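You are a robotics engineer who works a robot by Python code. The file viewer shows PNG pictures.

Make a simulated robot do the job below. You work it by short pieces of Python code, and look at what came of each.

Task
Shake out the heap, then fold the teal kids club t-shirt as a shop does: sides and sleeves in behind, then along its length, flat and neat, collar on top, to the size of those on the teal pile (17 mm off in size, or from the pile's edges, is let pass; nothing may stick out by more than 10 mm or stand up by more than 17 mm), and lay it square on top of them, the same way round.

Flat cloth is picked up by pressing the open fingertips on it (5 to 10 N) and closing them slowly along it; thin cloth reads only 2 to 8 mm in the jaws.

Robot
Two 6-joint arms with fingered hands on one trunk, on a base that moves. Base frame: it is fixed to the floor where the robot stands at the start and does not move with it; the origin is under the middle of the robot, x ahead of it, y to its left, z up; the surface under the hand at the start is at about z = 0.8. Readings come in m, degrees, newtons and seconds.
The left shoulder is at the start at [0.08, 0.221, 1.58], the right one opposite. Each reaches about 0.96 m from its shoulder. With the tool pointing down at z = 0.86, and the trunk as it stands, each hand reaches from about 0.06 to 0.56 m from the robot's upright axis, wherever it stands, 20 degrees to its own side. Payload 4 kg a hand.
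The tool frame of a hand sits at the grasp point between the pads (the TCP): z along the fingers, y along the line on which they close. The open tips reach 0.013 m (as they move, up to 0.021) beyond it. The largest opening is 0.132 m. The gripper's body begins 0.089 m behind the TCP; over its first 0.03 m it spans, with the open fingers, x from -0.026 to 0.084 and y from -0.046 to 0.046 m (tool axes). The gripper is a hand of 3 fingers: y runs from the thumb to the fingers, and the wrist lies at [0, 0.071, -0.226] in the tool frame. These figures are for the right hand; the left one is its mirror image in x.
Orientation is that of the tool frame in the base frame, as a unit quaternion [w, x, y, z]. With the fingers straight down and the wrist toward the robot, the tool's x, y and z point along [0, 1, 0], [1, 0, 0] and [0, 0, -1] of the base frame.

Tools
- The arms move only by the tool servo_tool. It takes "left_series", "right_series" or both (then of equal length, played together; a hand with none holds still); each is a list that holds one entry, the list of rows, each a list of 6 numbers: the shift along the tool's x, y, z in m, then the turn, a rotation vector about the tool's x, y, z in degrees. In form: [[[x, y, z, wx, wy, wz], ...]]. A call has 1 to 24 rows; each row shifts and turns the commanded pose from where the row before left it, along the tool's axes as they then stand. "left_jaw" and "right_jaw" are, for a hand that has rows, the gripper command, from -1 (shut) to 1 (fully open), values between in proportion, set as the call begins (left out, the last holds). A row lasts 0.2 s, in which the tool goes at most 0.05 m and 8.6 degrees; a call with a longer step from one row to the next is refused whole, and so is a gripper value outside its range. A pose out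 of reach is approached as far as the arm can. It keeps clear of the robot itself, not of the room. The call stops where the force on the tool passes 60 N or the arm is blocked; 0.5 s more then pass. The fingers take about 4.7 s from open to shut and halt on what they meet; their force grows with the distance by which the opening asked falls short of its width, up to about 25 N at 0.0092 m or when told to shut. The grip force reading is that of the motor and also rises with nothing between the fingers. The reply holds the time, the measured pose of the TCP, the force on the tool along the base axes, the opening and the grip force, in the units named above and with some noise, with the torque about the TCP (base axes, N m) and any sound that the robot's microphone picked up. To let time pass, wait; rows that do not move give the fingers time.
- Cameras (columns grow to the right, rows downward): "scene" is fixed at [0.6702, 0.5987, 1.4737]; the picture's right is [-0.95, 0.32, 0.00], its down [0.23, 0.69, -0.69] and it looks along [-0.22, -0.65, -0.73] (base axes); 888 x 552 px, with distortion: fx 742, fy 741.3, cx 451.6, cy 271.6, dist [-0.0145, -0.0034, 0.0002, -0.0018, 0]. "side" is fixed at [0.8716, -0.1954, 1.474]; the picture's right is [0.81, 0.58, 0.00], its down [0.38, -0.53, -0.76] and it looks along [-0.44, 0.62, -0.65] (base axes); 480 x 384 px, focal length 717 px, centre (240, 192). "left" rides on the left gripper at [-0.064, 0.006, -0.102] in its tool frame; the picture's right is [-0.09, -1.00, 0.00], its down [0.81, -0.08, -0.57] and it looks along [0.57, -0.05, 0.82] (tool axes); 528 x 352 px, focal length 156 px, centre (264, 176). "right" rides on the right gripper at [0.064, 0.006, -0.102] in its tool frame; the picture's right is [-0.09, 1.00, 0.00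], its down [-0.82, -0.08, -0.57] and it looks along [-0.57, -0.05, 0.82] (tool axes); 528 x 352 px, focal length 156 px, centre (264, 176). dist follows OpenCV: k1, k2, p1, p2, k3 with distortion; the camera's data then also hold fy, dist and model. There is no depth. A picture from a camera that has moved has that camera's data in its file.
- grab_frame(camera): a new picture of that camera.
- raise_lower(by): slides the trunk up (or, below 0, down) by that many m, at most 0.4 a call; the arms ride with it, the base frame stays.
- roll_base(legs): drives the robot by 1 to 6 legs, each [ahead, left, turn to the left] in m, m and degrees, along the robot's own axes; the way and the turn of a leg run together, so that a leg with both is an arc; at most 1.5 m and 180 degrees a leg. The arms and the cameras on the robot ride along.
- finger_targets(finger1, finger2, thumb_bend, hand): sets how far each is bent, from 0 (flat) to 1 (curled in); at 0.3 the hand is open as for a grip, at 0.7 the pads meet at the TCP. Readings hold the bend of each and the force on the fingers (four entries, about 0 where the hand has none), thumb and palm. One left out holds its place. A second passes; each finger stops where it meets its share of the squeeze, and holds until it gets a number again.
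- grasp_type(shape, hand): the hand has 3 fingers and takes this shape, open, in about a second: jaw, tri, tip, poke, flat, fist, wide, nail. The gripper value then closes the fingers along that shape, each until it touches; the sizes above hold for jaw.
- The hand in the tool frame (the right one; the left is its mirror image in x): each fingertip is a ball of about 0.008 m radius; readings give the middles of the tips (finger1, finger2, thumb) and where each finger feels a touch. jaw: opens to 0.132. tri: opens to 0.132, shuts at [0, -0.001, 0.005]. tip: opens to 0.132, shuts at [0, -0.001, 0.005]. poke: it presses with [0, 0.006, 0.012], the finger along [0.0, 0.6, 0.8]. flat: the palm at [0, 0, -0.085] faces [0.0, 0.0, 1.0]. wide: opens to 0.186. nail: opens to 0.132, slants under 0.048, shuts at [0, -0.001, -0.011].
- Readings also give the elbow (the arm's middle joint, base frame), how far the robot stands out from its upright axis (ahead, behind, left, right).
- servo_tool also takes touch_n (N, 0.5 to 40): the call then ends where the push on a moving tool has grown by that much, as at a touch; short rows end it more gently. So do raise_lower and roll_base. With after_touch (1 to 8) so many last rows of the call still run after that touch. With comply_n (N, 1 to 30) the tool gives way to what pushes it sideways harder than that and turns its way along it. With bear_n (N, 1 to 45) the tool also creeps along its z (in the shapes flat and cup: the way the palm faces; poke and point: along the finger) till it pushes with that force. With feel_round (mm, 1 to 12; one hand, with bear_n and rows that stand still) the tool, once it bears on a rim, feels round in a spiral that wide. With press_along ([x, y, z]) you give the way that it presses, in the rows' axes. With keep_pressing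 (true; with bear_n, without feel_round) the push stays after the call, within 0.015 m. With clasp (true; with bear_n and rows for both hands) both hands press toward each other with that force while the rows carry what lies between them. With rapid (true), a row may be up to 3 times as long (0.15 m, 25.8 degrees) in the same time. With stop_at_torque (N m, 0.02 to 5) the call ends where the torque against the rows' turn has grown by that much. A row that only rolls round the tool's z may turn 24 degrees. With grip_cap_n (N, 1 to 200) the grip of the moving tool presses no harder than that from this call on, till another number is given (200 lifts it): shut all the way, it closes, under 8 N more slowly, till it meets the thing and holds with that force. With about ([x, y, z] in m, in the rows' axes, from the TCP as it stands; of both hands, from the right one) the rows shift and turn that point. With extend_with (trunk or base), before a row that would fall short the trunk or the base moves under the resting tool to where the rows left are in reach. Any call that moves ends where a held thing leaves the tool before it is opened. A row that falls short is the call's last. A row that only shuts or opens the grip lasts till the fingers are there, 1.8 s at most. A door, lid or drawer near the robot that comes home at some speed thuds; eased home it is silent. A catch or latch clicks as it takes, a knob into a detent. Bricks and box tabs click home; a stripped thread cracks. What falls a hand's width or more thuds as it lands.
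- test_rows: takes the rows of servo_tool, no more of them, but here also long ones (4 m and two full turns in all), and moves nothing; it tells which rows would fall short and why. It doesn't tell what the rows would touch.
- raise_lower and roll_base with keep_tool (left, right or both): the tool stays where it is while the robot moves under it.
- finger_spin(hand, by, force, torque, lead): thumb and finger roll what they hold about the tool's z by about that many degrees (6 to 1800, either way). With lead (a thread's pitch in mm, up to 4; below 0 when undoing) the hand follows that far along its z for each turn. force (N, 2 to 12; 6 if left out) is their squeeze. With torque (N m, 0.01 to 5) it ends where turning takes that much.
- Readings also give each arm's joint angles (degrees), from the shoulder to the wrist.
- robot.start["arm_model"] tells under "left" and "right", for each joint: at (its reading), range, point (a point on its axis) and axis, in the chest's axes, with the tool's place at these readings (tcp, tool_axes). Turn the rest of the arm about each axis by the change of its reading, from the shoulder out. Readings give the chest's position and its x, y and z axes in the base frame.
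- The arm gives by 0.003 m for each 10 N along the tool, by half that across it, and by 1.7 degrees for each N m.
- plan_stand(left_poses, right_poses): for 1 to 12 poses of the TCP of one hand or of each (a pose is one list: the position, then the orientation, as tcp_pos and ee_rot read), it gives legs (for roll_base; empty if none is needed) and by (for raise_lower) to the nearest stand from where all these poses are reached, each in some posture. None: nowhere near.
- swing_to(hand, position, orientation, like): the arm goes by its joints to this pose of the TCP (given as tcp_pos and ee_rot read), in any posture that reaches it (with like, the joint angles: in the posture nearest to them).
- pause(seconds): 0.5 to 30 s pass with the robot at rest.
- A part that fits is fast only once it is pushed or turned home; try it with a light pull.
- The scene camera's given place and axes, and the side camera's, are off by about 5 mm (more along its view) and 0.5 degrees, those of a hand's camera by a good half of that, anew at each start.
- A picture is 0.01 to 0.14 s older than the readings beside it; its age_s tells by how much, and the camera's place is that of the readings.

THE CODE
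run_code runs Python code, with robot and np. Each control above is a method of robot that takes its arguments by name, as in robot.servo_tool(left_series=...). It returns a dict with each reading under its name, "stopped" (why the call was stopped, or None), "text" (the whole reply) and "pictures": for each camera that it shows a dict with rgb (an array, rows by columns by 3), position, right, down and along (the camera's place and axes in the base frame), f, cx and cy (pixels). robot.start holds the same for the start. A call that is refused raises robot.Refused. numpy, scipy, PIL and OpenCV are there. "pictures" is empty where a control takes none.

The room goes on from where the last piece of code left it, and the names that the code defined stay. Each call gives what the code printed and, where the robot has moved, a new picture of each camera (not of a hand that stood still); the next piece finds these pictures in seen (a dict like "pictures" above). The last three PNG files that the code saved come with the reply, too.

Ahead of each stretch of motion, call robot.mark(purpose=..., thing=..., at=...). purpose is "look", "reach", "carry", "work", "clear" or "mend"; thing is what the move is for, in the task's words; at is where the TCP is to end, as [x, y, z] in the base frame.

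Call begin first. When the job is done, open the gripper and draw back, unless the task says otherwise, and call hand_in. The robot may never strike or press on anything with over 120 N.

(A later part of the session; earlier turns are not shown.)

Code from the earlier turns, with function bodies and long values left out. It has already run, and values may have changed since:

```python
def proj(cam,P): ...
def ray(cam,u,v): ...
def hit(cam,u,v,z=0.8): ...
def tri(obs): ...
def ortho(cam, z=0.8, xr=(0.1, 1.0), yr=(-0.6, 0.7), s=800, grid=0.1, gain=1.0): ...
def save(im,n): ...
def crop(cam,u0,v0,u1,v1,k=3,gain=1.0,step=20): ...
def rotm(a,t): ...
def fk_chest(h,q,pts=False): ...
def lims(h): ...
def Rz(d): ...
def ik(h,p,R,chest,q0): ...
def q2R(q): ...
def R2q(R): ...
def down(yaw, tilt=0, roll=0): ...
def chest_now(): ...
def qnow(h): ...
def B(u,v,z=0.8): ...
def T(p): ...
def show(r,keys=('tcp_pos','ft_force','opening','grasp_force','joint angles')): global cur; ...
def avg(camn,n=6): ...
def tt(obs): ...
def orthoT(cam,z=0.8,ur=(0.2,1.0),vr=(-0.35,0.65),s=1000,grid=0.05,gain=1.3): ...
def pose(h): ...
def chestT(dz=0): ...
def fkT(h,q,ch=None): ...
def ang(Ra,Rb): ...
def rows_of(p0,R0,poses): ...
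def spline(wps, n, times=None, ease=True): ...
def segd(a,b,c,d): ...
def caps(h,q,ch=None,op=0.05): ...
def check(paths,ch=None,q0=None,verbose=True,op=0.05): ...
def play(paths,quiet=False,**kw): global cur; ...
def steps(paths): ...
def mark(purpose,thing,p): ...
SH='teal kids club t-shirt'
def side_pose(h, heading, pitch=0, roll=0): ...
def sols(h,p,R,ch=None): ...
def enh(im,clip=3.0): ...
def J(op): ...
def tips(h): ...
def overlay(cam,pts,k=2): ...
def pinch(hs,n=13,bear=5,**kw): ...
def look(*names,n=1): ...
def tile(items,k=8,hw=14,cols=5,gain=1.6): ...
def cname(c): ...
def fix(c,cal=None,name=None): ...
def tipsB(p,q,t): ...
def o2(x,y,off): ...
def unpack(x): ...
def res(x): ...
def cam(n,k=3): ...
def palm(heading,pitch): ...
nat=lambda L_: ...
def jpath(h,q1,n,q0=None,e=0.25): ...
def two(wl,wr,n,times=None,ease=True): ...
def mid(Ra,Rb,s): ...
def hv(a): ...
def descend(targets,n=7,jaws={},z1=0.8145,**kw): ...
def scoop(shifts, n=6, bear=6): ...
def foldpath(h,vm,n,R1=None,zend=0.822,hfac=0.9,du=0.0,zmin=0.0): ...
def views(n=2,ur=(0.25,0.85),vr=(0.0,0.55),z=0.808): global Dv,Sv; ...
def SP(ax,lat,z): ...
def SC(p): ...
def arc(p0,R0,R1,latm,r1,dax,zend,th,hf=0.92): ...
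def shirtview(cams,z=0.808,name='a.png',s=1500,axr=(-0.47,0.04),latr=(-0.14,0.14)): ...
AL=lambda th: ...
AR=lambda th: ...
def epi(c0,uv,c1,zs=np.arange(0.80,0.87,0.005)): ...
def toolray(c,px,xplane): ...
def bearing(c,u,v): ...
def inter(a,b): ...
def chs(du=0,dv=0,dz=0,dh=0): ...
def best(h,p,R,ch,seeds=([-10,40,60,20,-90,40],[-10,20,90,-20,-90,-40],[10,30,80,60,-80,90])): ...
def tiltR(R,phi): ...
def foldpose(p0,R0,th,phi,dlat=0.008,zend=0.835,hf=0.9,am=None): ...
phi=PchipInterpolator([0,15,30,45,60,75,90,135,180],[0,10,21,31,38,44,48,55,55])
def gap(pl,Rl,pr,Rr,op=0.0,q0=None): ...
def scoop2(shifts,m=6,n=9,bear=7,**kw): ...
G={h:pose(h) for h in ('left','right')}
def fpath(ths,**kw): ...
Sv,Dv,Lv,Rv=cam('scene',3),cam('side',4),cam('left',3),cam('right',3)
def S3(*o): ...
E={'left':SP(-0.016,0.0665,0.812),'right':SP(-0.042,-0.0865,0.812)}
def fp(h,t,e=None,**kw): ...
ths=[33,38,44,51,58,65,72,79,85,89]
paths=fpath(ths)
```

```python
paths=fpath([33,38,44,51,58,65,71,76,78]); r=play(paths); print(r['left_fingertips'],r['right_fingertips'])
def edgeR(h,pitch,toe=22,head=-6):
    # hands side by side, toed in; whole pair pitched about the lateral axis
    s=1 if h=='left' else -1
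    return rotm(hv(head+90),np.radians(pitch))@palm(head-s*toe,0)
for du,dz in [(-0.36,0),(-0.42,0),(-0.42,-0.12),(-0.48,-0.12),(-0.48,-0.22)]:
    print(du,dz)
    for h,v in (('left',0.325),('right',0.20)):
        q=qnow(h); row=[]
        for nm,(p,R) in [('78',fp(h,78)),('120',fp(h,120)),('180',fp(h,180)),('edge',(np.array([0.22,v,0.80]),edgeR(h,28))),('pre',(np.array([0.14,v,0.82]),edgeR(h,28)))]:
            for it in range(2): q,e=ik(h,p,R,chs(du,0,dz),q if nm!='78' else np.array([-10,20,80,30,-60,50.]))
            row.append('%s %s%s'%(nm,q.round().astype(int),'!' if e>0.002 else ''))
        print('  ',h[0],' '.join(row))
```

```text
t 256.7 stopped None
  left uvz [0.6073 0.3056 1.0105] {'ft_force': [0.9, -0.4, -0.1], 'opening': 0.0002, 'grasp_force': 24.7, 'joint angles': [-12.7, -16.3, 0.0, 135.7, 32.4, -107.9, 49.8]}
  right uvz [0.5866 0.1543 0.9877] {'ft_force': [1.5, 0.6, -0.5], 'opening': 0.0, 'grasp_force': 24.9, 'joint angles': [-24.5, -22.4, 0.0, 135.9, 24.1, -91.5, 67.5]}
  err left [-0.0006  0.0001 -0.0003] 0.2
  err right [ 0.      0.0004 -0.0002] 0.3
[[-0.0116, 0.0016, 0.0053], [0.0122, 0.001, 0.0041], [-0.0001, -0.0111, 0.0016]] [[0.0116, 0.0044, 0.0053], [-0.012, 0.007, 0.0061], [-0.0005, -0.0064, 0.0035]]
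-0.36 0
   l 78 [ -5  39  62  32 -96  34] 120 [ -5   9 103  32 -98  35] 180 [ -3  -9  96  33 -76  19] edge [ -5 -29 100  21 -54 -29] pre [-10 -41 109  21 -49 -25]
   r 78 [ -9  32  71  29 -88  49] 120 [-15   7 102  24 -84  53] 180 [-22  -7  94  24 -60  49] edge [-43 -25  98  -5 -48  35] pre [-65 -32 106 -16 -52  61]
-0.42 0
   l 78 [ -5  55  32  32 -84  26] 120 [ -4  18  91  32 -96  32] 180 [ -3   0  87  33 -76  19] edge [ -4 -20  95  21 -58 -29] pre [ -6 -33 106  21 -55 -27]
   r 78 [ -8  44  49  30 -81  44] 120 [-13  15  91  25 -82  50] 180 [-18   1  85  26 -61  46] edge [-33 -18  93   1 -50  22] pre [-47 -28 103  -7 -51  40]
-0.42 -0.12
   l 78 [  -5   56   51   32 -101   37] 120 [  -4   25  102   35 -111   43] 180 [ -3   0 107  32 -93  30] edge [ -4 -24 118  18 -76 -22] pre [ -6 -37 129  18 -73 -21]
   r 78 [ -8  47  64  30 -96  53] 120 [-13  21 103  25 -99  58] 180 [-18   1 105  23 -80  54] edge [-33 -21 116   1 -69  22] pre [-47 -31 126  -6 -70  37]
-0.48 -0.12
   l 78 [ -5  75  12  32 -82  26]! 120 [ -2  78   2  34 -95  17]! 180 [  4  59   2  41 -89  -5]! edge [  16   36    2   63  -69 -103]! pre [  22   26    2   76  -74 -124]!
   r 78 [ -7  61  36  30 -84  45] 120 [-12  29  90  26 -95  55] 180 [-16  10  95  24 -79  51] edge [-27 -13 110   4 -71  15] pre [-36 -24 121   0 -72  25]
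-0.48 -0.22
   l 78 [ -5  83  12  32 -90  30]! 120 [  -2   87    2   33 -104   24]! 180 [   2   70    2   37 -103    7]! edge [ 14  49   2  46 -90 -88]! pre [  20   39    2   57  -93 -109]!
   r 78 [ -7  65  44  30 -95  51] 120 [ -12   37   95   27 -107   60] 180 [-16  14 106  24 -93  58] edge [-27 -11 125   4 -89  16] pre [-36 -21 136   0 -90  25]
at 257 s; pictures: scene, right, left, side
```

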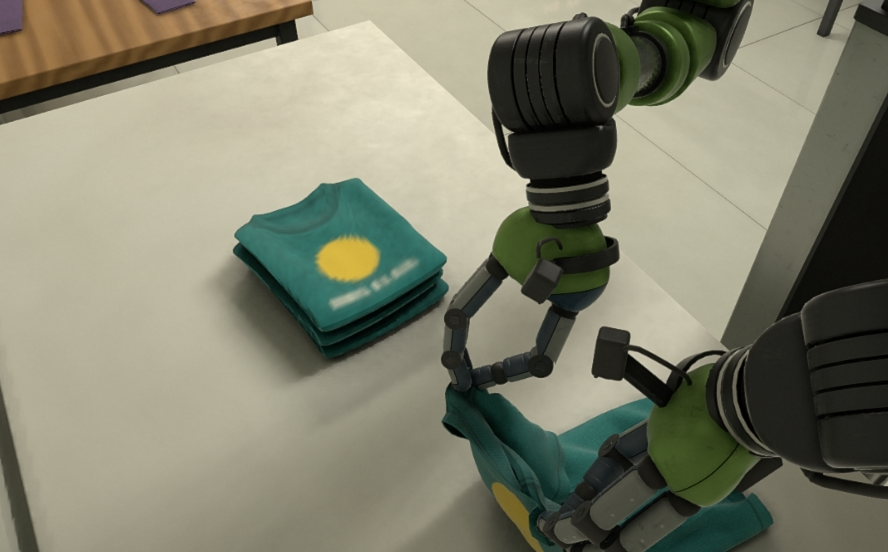

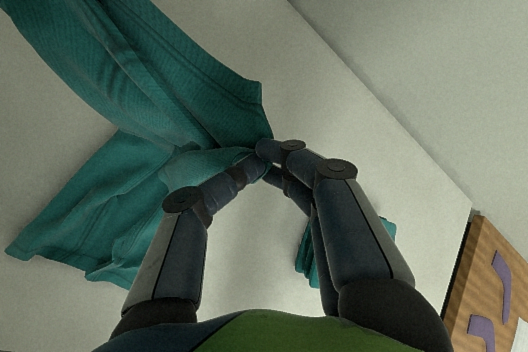

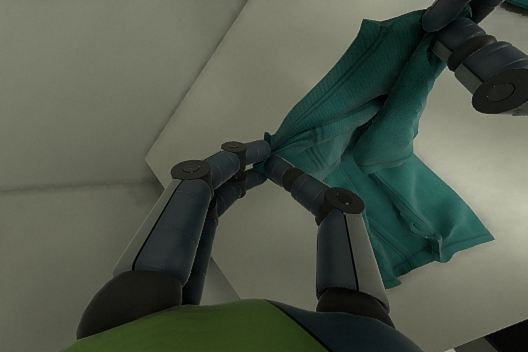

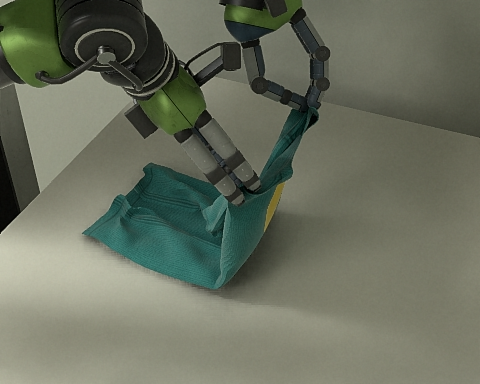

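```python
Sv=cam('scene',1)
print('chair legs on floor',[T(hit(Sv,*px,0.0)).round(2) for px in [(822,35),(862,62),(887,150)]])
r=robot.roll_base(legs=[[-0.38,0,0]],keep_tool='both'); show(r); print(T(np.r_[r['robot x, y, heading'][:2],0]),r['robot x, y, heading'])
Sv,Dv,Lv,Rv=cam('scene',3),cam('side',4),cam('left',3),cam('right',3)
shirtview([Dv,Sv,Lv],0.808,'a.png',1500)
save(crop(Dv,70,80,340,310,4,1.7),'b.png')
```

```text
chair legs on floor [array([-1.88, -1.11,  0.  ]), array([-1.85, -0.89,  0.  ]), array([-1.45, -0.49,  0.  ])]
t 265.1 stopped None
  left uvz [0.6111 0.299  1.0091] {'ft_force': [0.3, -0.6, -0.1], 'opening': 0.0002, 'grasp_force': 24.9, 'joint angles': [-4.9, 41.6, 0.0, 58.0, 31.7, -94.6, 32.6]}
  right uvz [0.5879 0.1477 0.9861] {'ft_force': [1.6, 1.0, -0.2], 'opening': 0.0, 'grasp_force': 25.0, 'joint angles': [-9.1, 34.1, 0.0, 67.3, 28.7, -86.9, 48.6]}
[-0.1805117   0.21940159  0.        ] [-0.2228, 0.1763, 12.4]
at 265 s; pictures: scene, right, left, side, a.png, b.png
```

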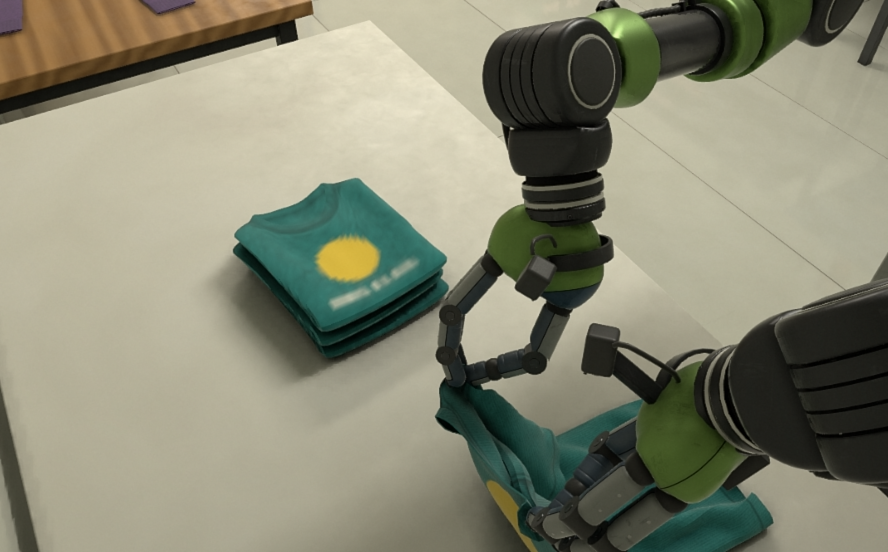

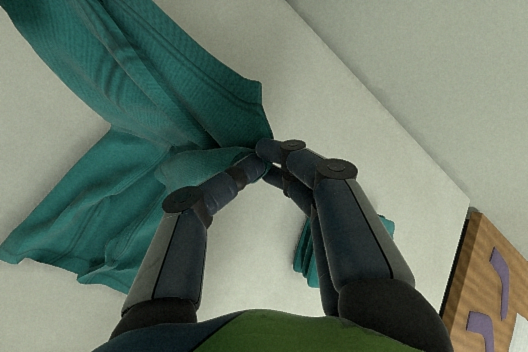

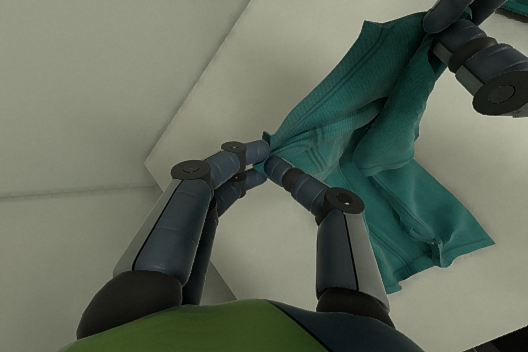

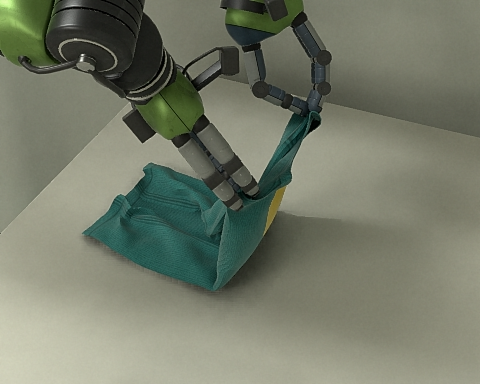

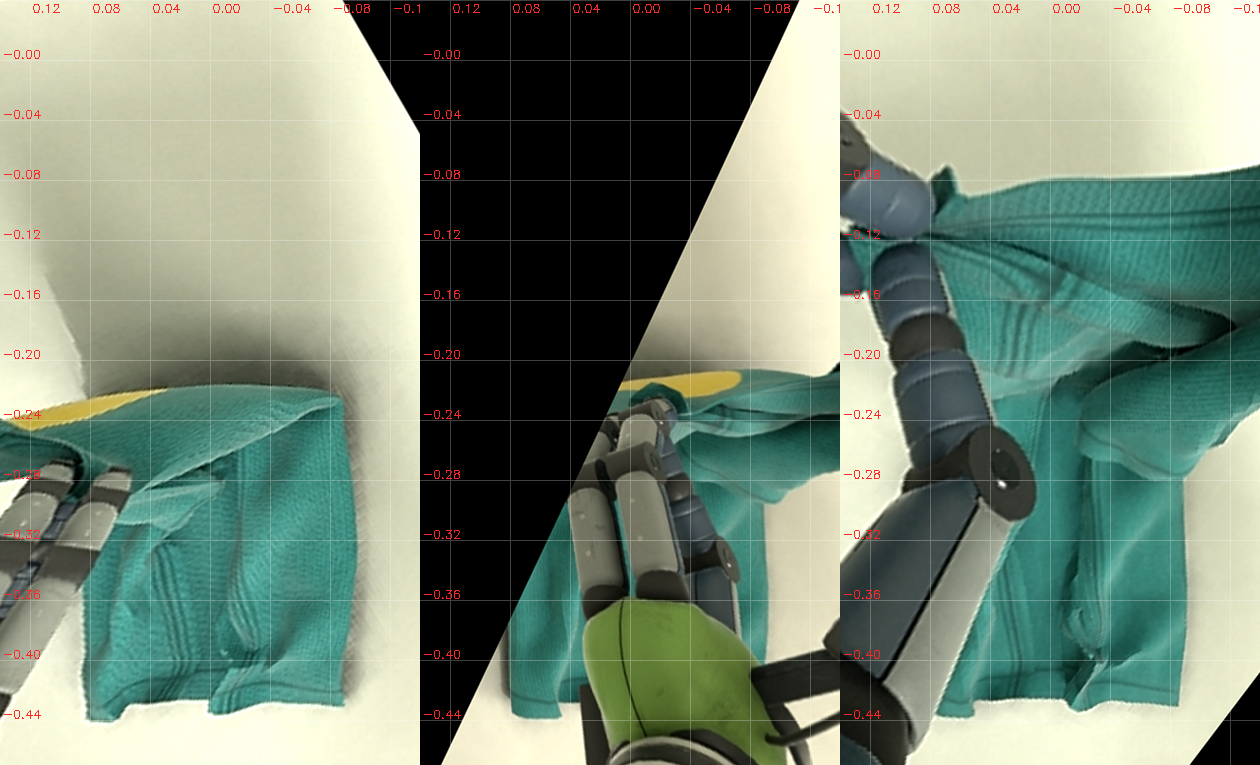

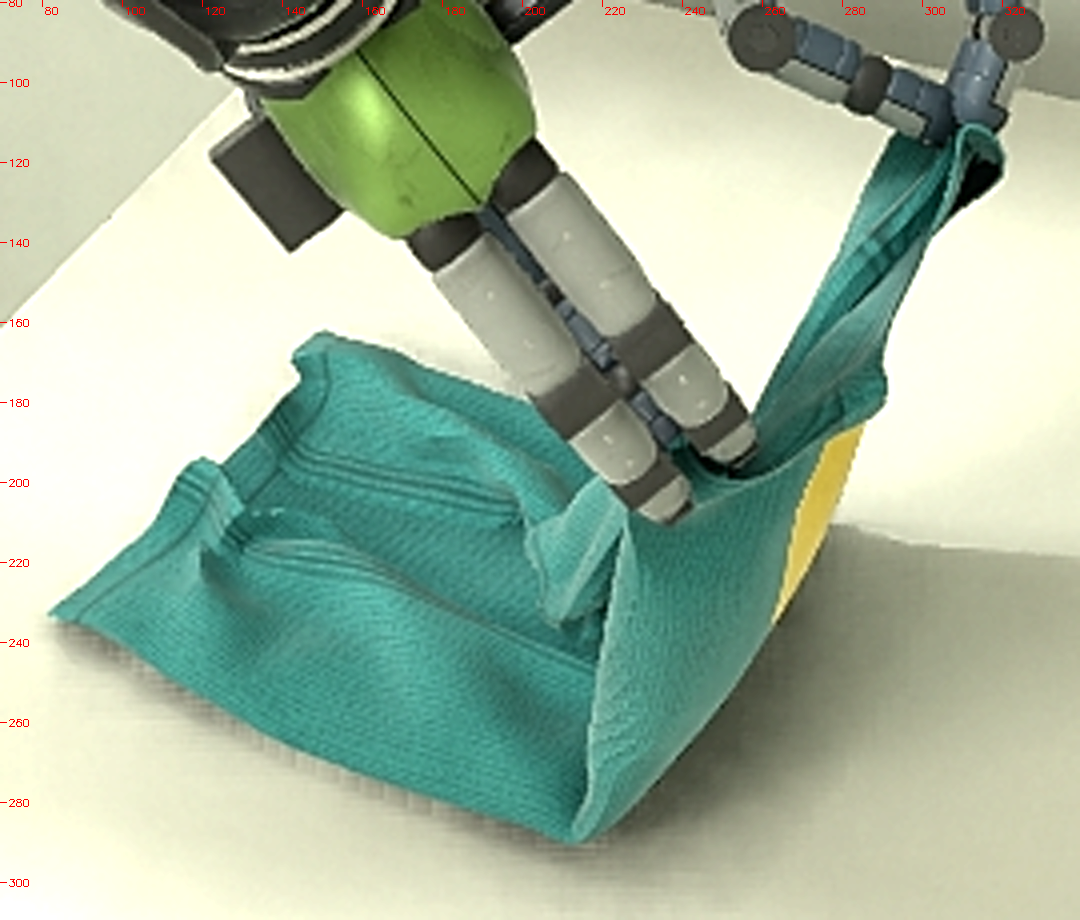

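```python
ths=[82,89,98,108,118,128,138,147,155,162,167,170]
paths=fpath(ths,zend=0.836); 
for h in paths:   # blend away the small drift from the drive
    d=pose(h)[0]-fp(h,78)[0]; paths[h]=[(p+d*max(0,1-(i+1)/4),R) for i,(p,R) in enumerate(paths[h])]
steps(paths); check(paths,op=0.0)
r=play(paths); print(r['left_fingertips'],r['right_fingertips'])
Sv,Dv,Lv,Rv=cam('scene',3),cam('side',4),cam('left',3),cam('right',3)
shirtview([Dv,Sv],0.825,'a.png',2200,(-0.5,-0.18),(-0.14,0.14))
save(crop(Dv,50,120,320,310,4,1.7),'b.png')
```

```text
left 12 max step 0.0379 2.1
right 12 max step 0.0329 2.1
left maxerr 0.0000 at 9 qmin [  -5.   -7.   63.   32. -100.   22.] qmax [ -2.  39. 106.  33. -81.  36.] maxdq 10.5 end [ -2.  -7. 100.  33. -81.  22.]
right maxerr 0.0000 at 2 qmin [-21.  -5.  70.  23. -88.  49.] qmax [ -9.  32. 103.  29. -65.  53.] maxdq 8.1 end [-21.  -5.  97.  24. -65.  51.]
arm gap [0.051 2.    4.    4.   ]
t 268.0 stopped None
  left uvz [0.3531 0.3361 0.8685] {'ft_force': [1.3, 0.1, 0.2], 'opening': 0.0002, 'grasp_force': 24.6, 'joint angles': [-2.6, -7.8, 0.0, 100.7, 32.5, -81.5, 22.7]}
  right uvz [0.3626 0.1812 0.8647] {'ft_force': [2.2, 1.3, -0.2], 'opening': 0.0, 'grasp_force': 24.7, 'joint angles': [-21.6, -5.3, 0.0, 97.3, 23.3, -65.2, 50.9]}
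  err left [-0.0008 -0.0003  0.0003] 0.1
  err right [-0.0008 -0.0003  0.0006] 0.2
[[-0.0116, 0.0016, 0.0053], [0.0122, 0.001, 0.0041], [-0.0001, -0.0111, 0.0016]] [[0.0116, 0.0044, 0.0053], [-0.012, 0.007, 0.0061], [-0.0005, -0.0064, 0.0035]]
at 269 s; pictures: scene, right, left, side, a.png, b.png
```

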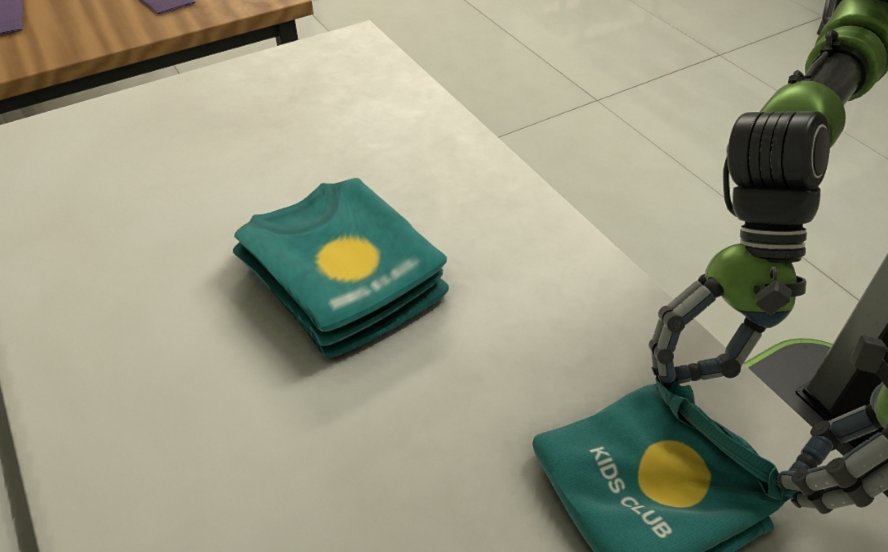

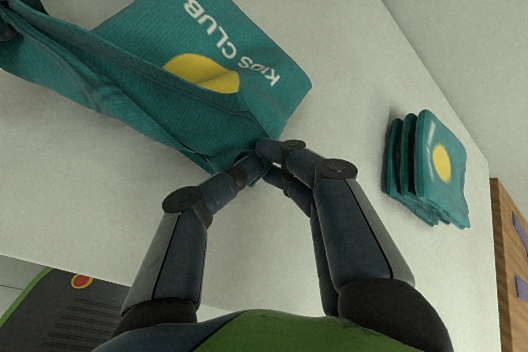

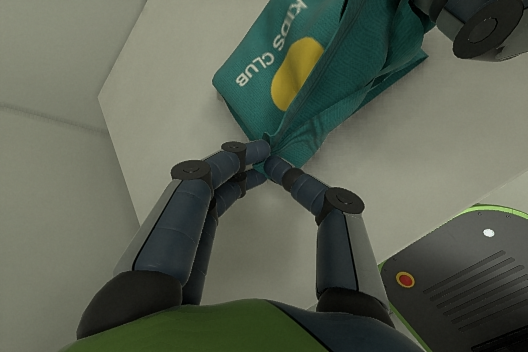

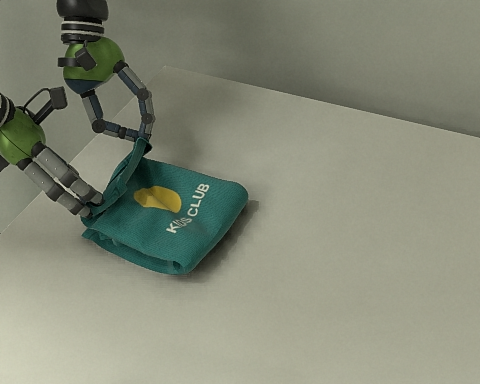

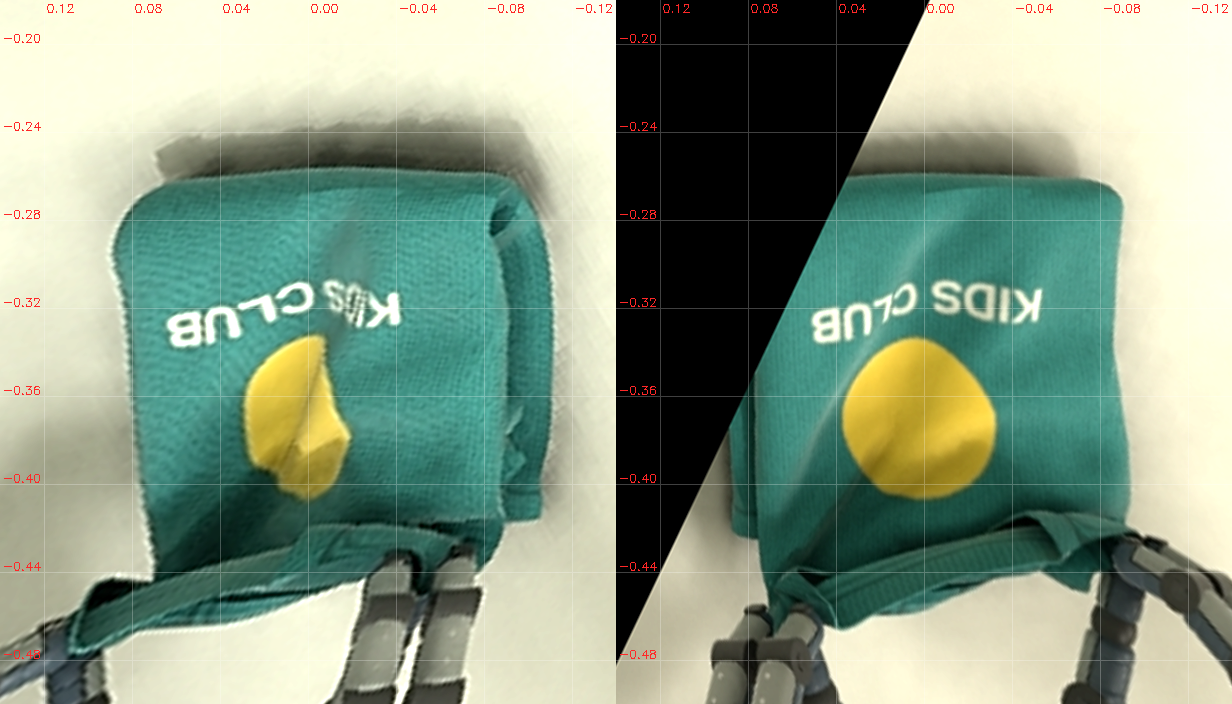

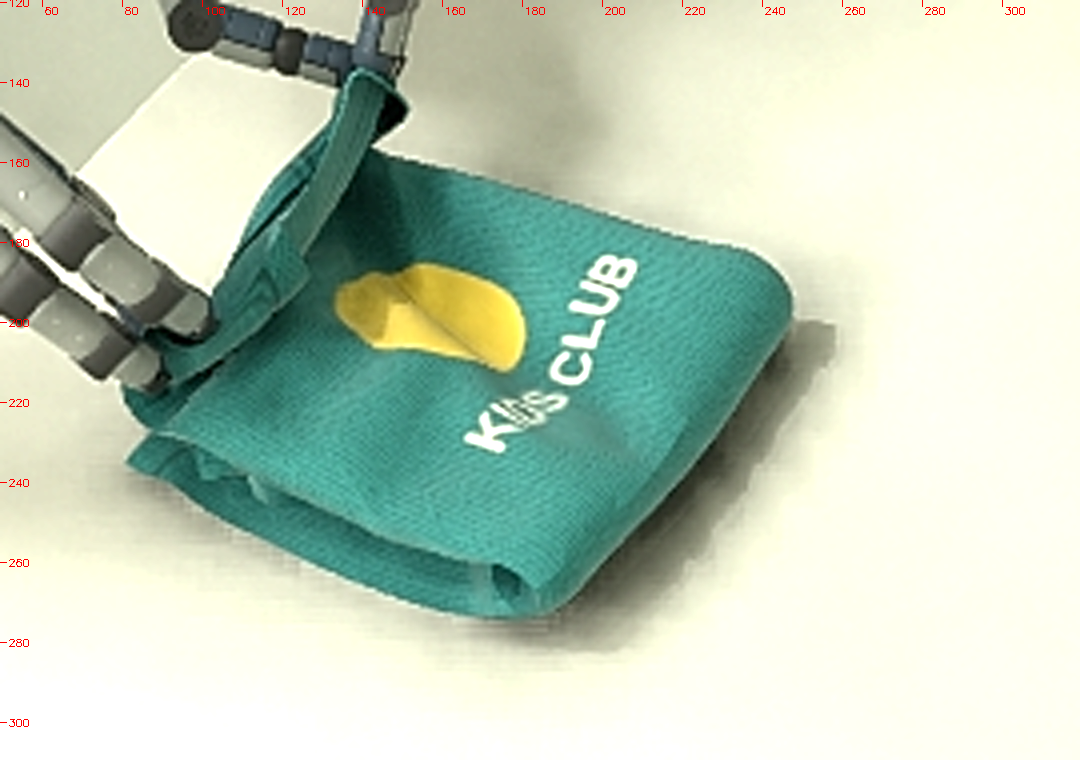

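```python
save(crop(Sv,520,370,820,552,4,1.6),'a.png')
save(np.vstack([crop(Lv,190,0,450,190,4,2.0),crop(Rv,0,0,320,200,4,1.8)[:,:1040]]),'b.png')
```

```text
at 269 s; pictures: a.png, b.png
```

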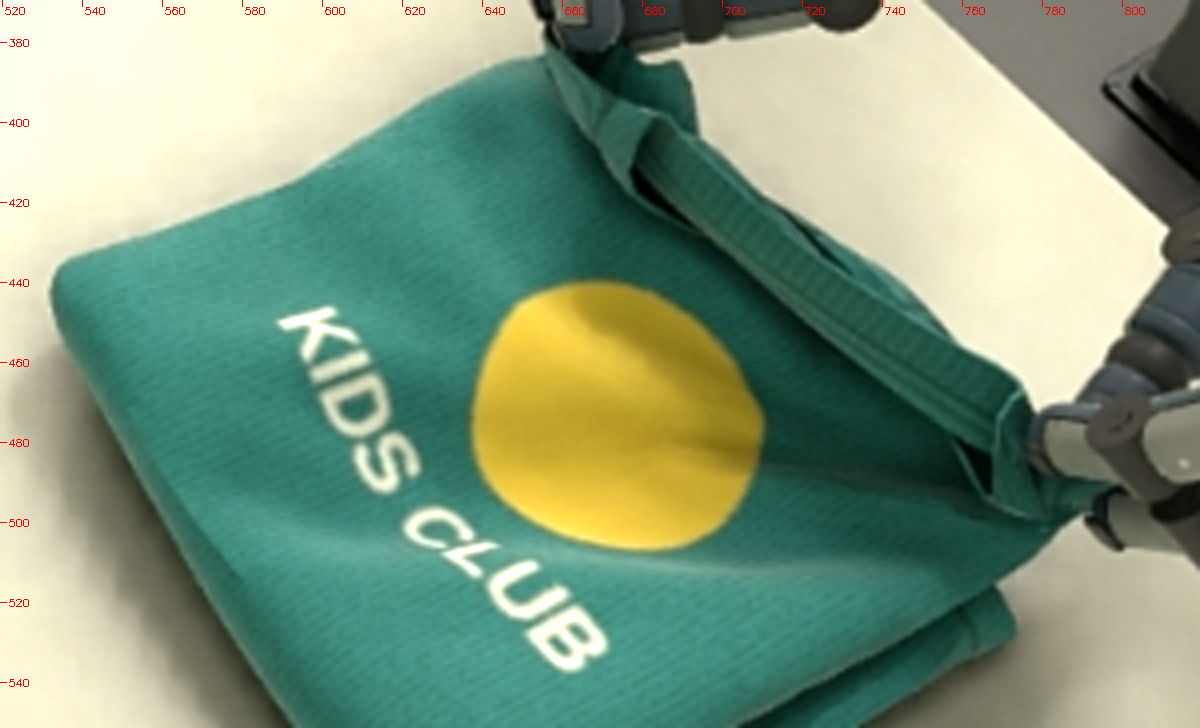

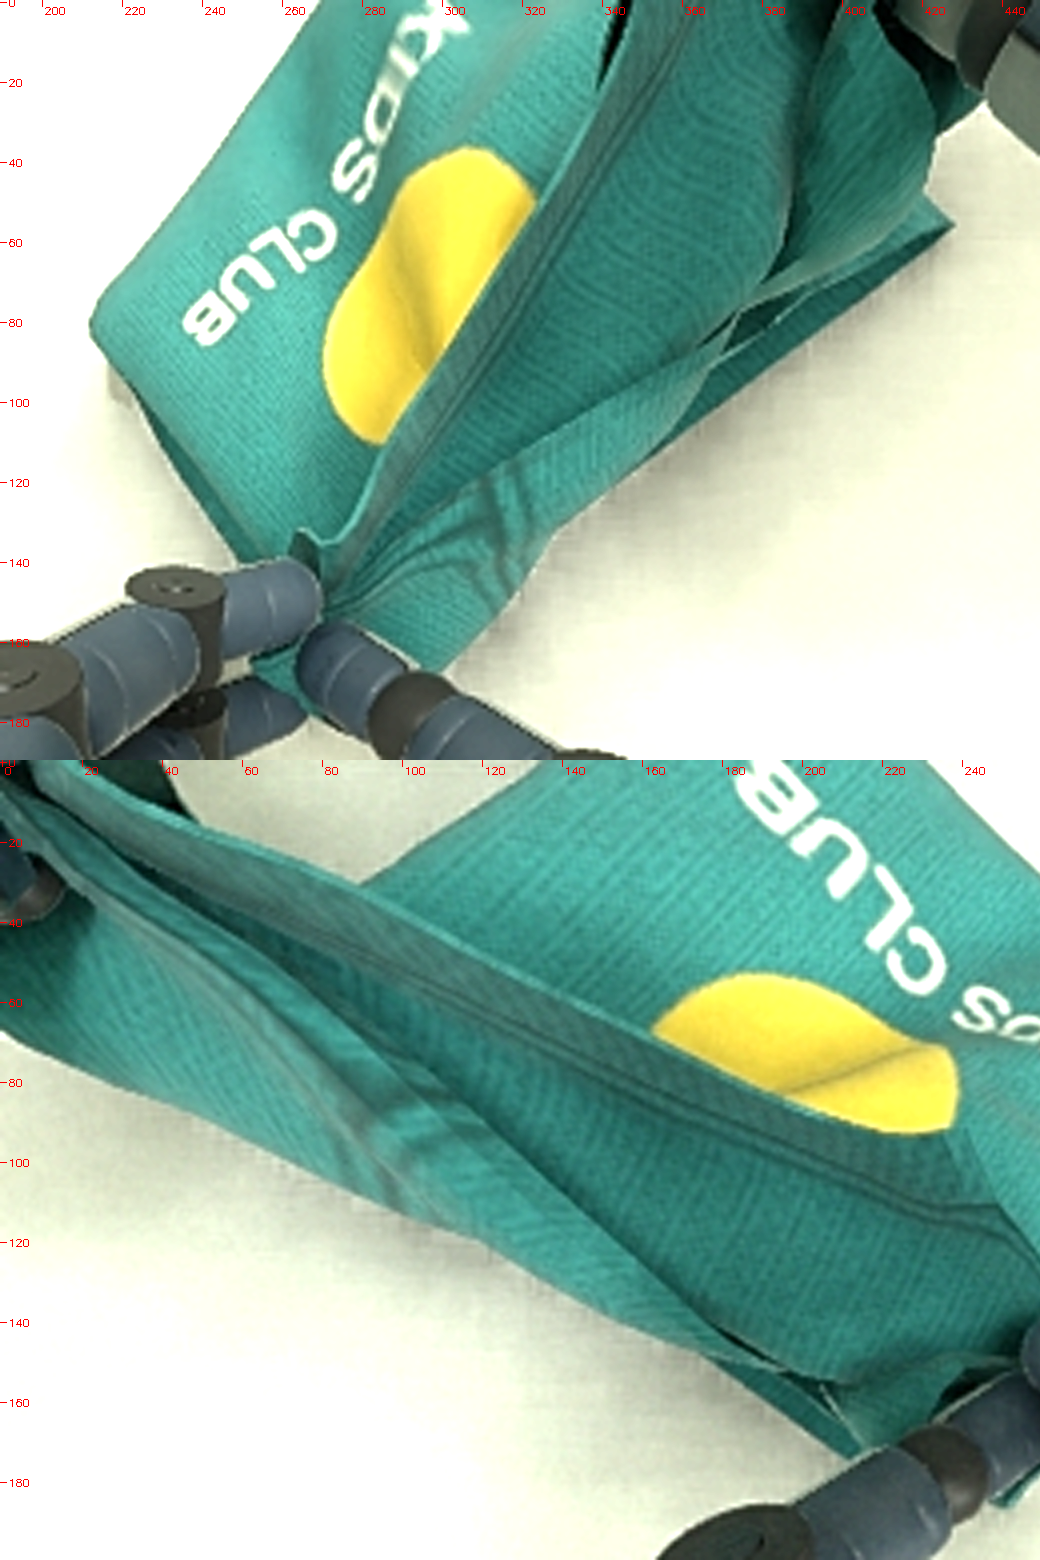

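```python
print('K foot',S3((Sv,590,450),(Dv,175,232)))
print('B end',S3((Sv,665,537),(Dv,207,183),(Lv,237,82)))
print('C',S3((Sv,621,503),(Dv,195,215),(Rv,232,57)))
print('sun fold-side',S3((Sv,638,478),(Dv,179,211),(Rv,235,73)))
print('hem R corner',S3((Dv,81,235),(Lv,428,56)))
print('hem L corner scene', [SC(T(hit(Sv,773,527,z))).round(3) for z in (0.803,0.812)])
print('R neck tip',S3((Sv,684,398),(Dv,121,177)))
print('fold R corner',S3((Sv,534,440),(Dv,185,262)))
print('fold L corner',S3((Dv,246,192),(Lv,212,80)))
for h in G: p,R=pose(h); print(h,SC(p).round(4),SC(p+R@[0,-0.002,0.005]).round(4))
# silhouette of the fold for several heights
for z in (0.815,0.825,0.835): print(z,SC(T(hit(Dv,220,237,z))).round(3),SC(T(hit(Sv,575,515,z))).round(3),SC(T(hit(Lv,240,38,z))).round(3))
```

```text
K foot (array([-0.3072, -0.048 ,  0.8357]), [0.4, 0.2])
B end (array([-0.3221,  0.0535,  0.8355]), [1.2, 1.3, 1.9])
C (array([-0.3123,  0.0046,  0.8176]), [0.5, 2.1, 3.1])
sun fold-side (array([-0.3335, -0.008 ,  0.8264]), [3.8, 3.9, 6.3])
hem R corner (array([-0.4338, -0.0877,  0.8016]), [0.2, 0.4])
hem L corner scene [array([-0.435,  0.081,  0.803]), array([-0.429,  0.083,  0.812])]
R neck tip (array([-0.3966, -0.0366,  0.8826]), [1.3, 0.9])
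fold R corner (array([-0.2672, -0.0832,  0.8316]), [1.8, 1.4])
fold L corner (array([-0.2723,  0.0773,  0.8254]), [0.2, 0.2])
left [-0.4425  0.0737  0.8685] [-0.4399  0.0718  0.8642]
right [-0.4169 -0.0793  0.8647] [-0.4142 -0.0774  0.8604]
0.815 [-0.263 -0.009  0.815] [-0.267 -0.005  0.815] [-0.245  0.013  0.815]
0.825 [-0.258 -0.018  0.825] [-0.263 -0.001  0.825] [-0.261  0.015  0.825]
0.835 [-0.253 -0.026  0.835] [-0.26   0.003  0.835] [-0.277  0.017  0.835]
at 269 s; pictures: none, as the robot has not moved
```

```python
Rh={h:pose(h)[1] for h in G}
def lay(x,z,b,latc=-0.003,half=0.0765):
    # right TCP at (x,z); the left one 0.026 farther along the cloth: b=0 above it, b=1 behind it
    a=np.radians(90*b)
    return {'right':(SP(x,latc-half,z),Rh['right']),'left':(SP(x-0.026*np.sin(a),latc+half,z+0.026*np.cos(a)),Rh['left'])}
def laypath(wp,n,times=None,ease=True):
    W=[lay(*w) for w in wp]
    return {h:spline([pose(h)]+[w[h] for w in W],n,times,ease) for h in G}
mark('mend',SH,lay(-0.19,0.975,0)['right'][0])
paths=laypath([(-0.385,0.912,0.35),(-0.33,0.958,0.1),(-0.265,0.985,0),(-0.215,0.983,0),(-0.185,0.972,0)],11)
steps(paths); check(paths,op=0.0)
r=play(paths); print(r['left_fingertips'],r['right_fingertips'])
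Sv,Dv=cam('scene',2),cam('side',3)
shirtview([Dv,Sv],0.808,'a.png',1500)
save(crop(Dv,70,80,340,310,4,1.7),'b.png')
```

```text
left 11 max step 0.0387 0.0
right 11 max step 0.0348 0.0
left maxerr 0.0000 at 9 qmin [ -4.  -6.  63.  32. -96.  24.] qmax [ -2.  35. 103.  32. -84.  33.] maxdq 7.2 end [ -4.  35.  63.  32. -86.  27.]
right maxerr 0.0000 at 7 qmin [-21.  -4.  67.  23. -82.  43.] qmax [-11.  30. 100.  27. -68.  52.] maxdq 6.2 end [-11.  30.  67.  27. -75.  43.]
arm gap [0.05 5.   4.   4.  ]
t 271.3 stopped None
  left uvz [0.6093 0.309  0.9988] {'ft_force': [0.8, -0.2, -0.9], 'opening': 0.0002, 'grasp_force': 24.2, 'joint angles': [-4.0, 33.9, 0.0, 66.4, 32.1, -86.8, 27.7]}
  right uvz [0.5938 0.1569 0.9718] {'ft_force': [1.6, 0.4, -0.3], 'opening': 0.0, 'grasp_force': 25.0, 'joint angles': [-10.6, 29.2, 0.0, 69.5, 26.8, -75.8, 43.4]}
  err left [0.0001 0.0001 0.0008] 0.3
  err right [ 0.0006  0.0001 -0.0002] 0.0
[[-0.012, 0.001, 0.004], [0.0122, 0.001, 0.0041], [-0.0002, -0.011, 0.0022]] [[0.0116, 0.0044, 0.0053], [-0.012, 0.007, 0.0061], [-0.0005, -0.0064, 0.0035]]
at 272 s; pictures: scene, right, left, side, a.png, b.png
```

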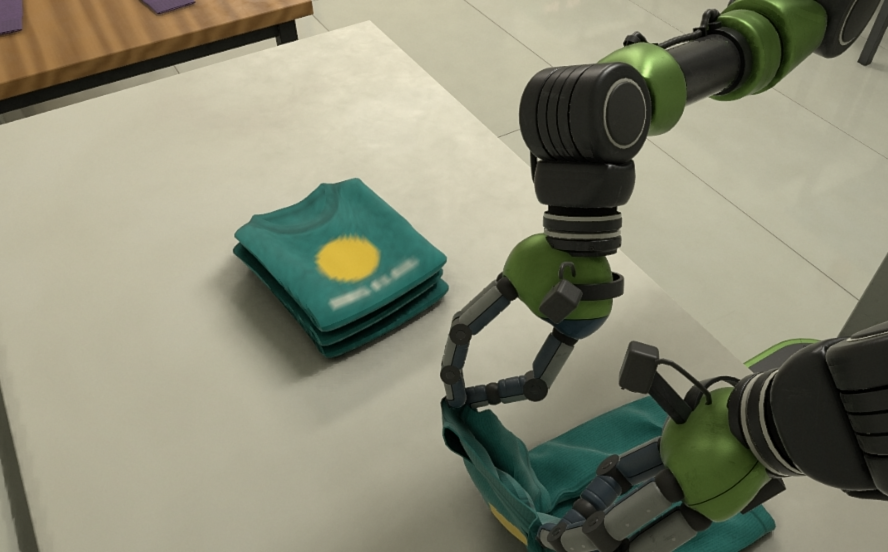

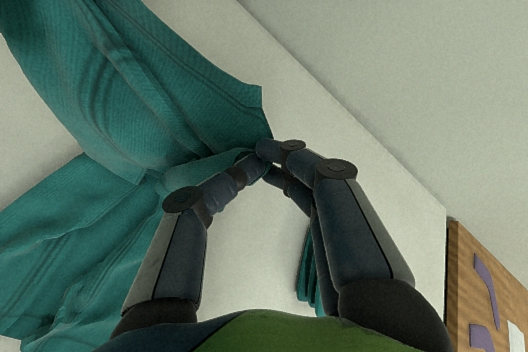

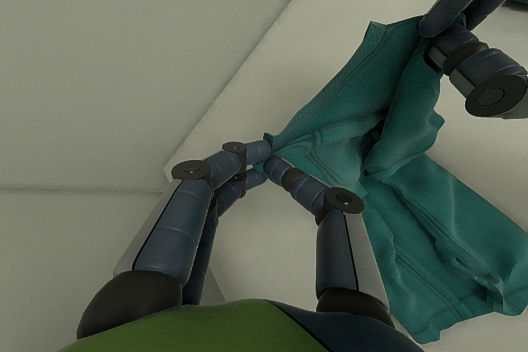

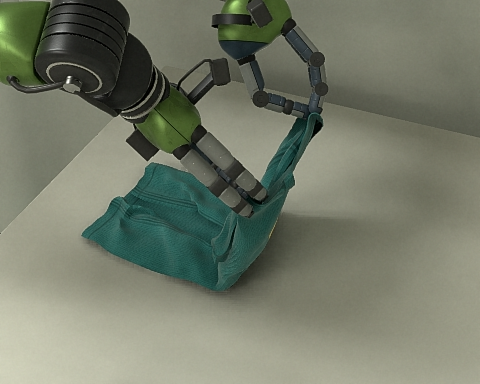

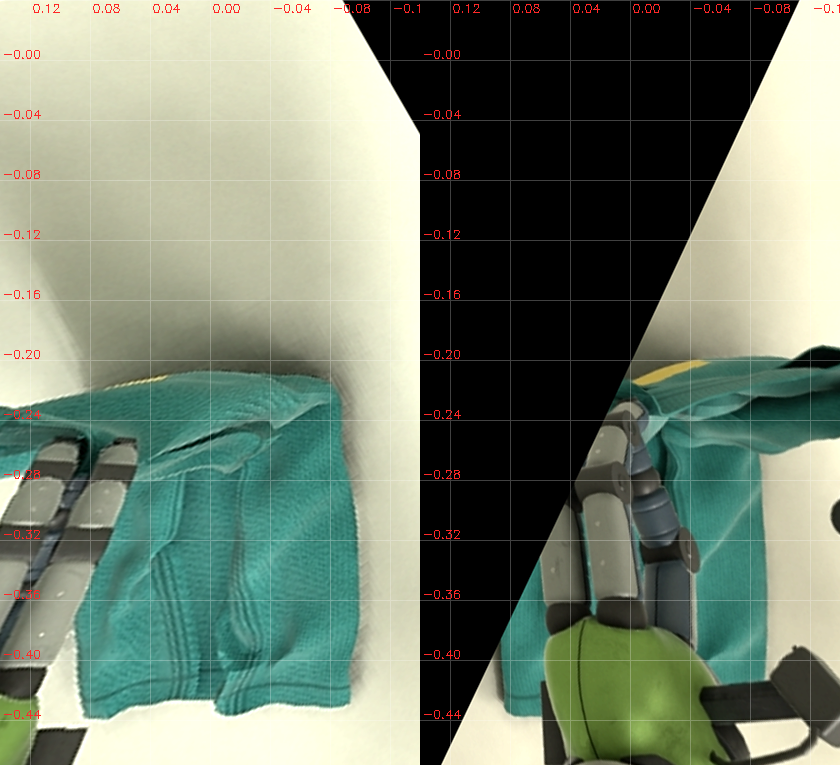

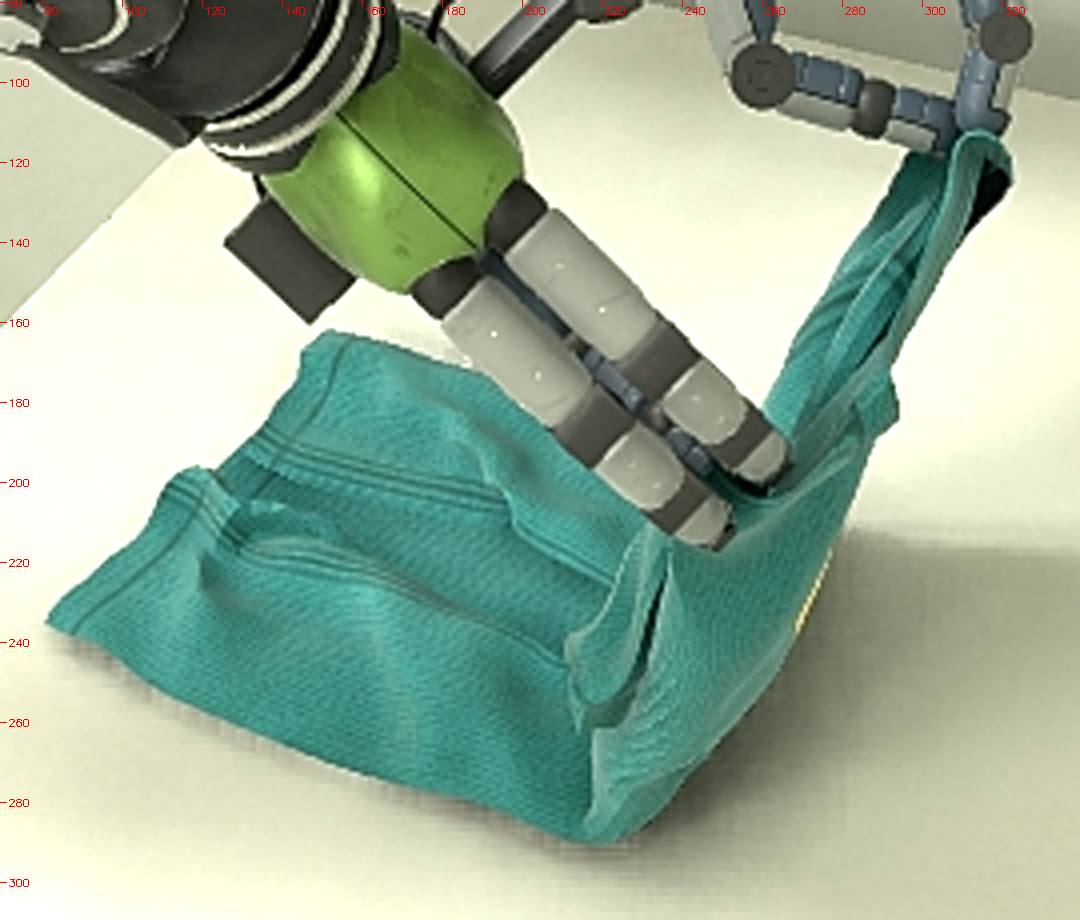

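```python
Sv,Dv,Lv,Rv=cam('scene',3),cam('side',4),cam('left',4),cam('right',4)
save(np.hstack([crop(Lv,290,10,480,230,4,2.0,10),crop(Sv,430,380,620,552,4,1.8,10)[np.r_[0:688,[687]*192]]]),'a.png')
save(crop(Rv,0,40,300,260,4,1.9,10),'b.png')
save(crop(Dv,190,190,280,300,8,1.8,10),'c.png')
```

```text
at 272 s; pictures: a.png, b.png, c.png
```

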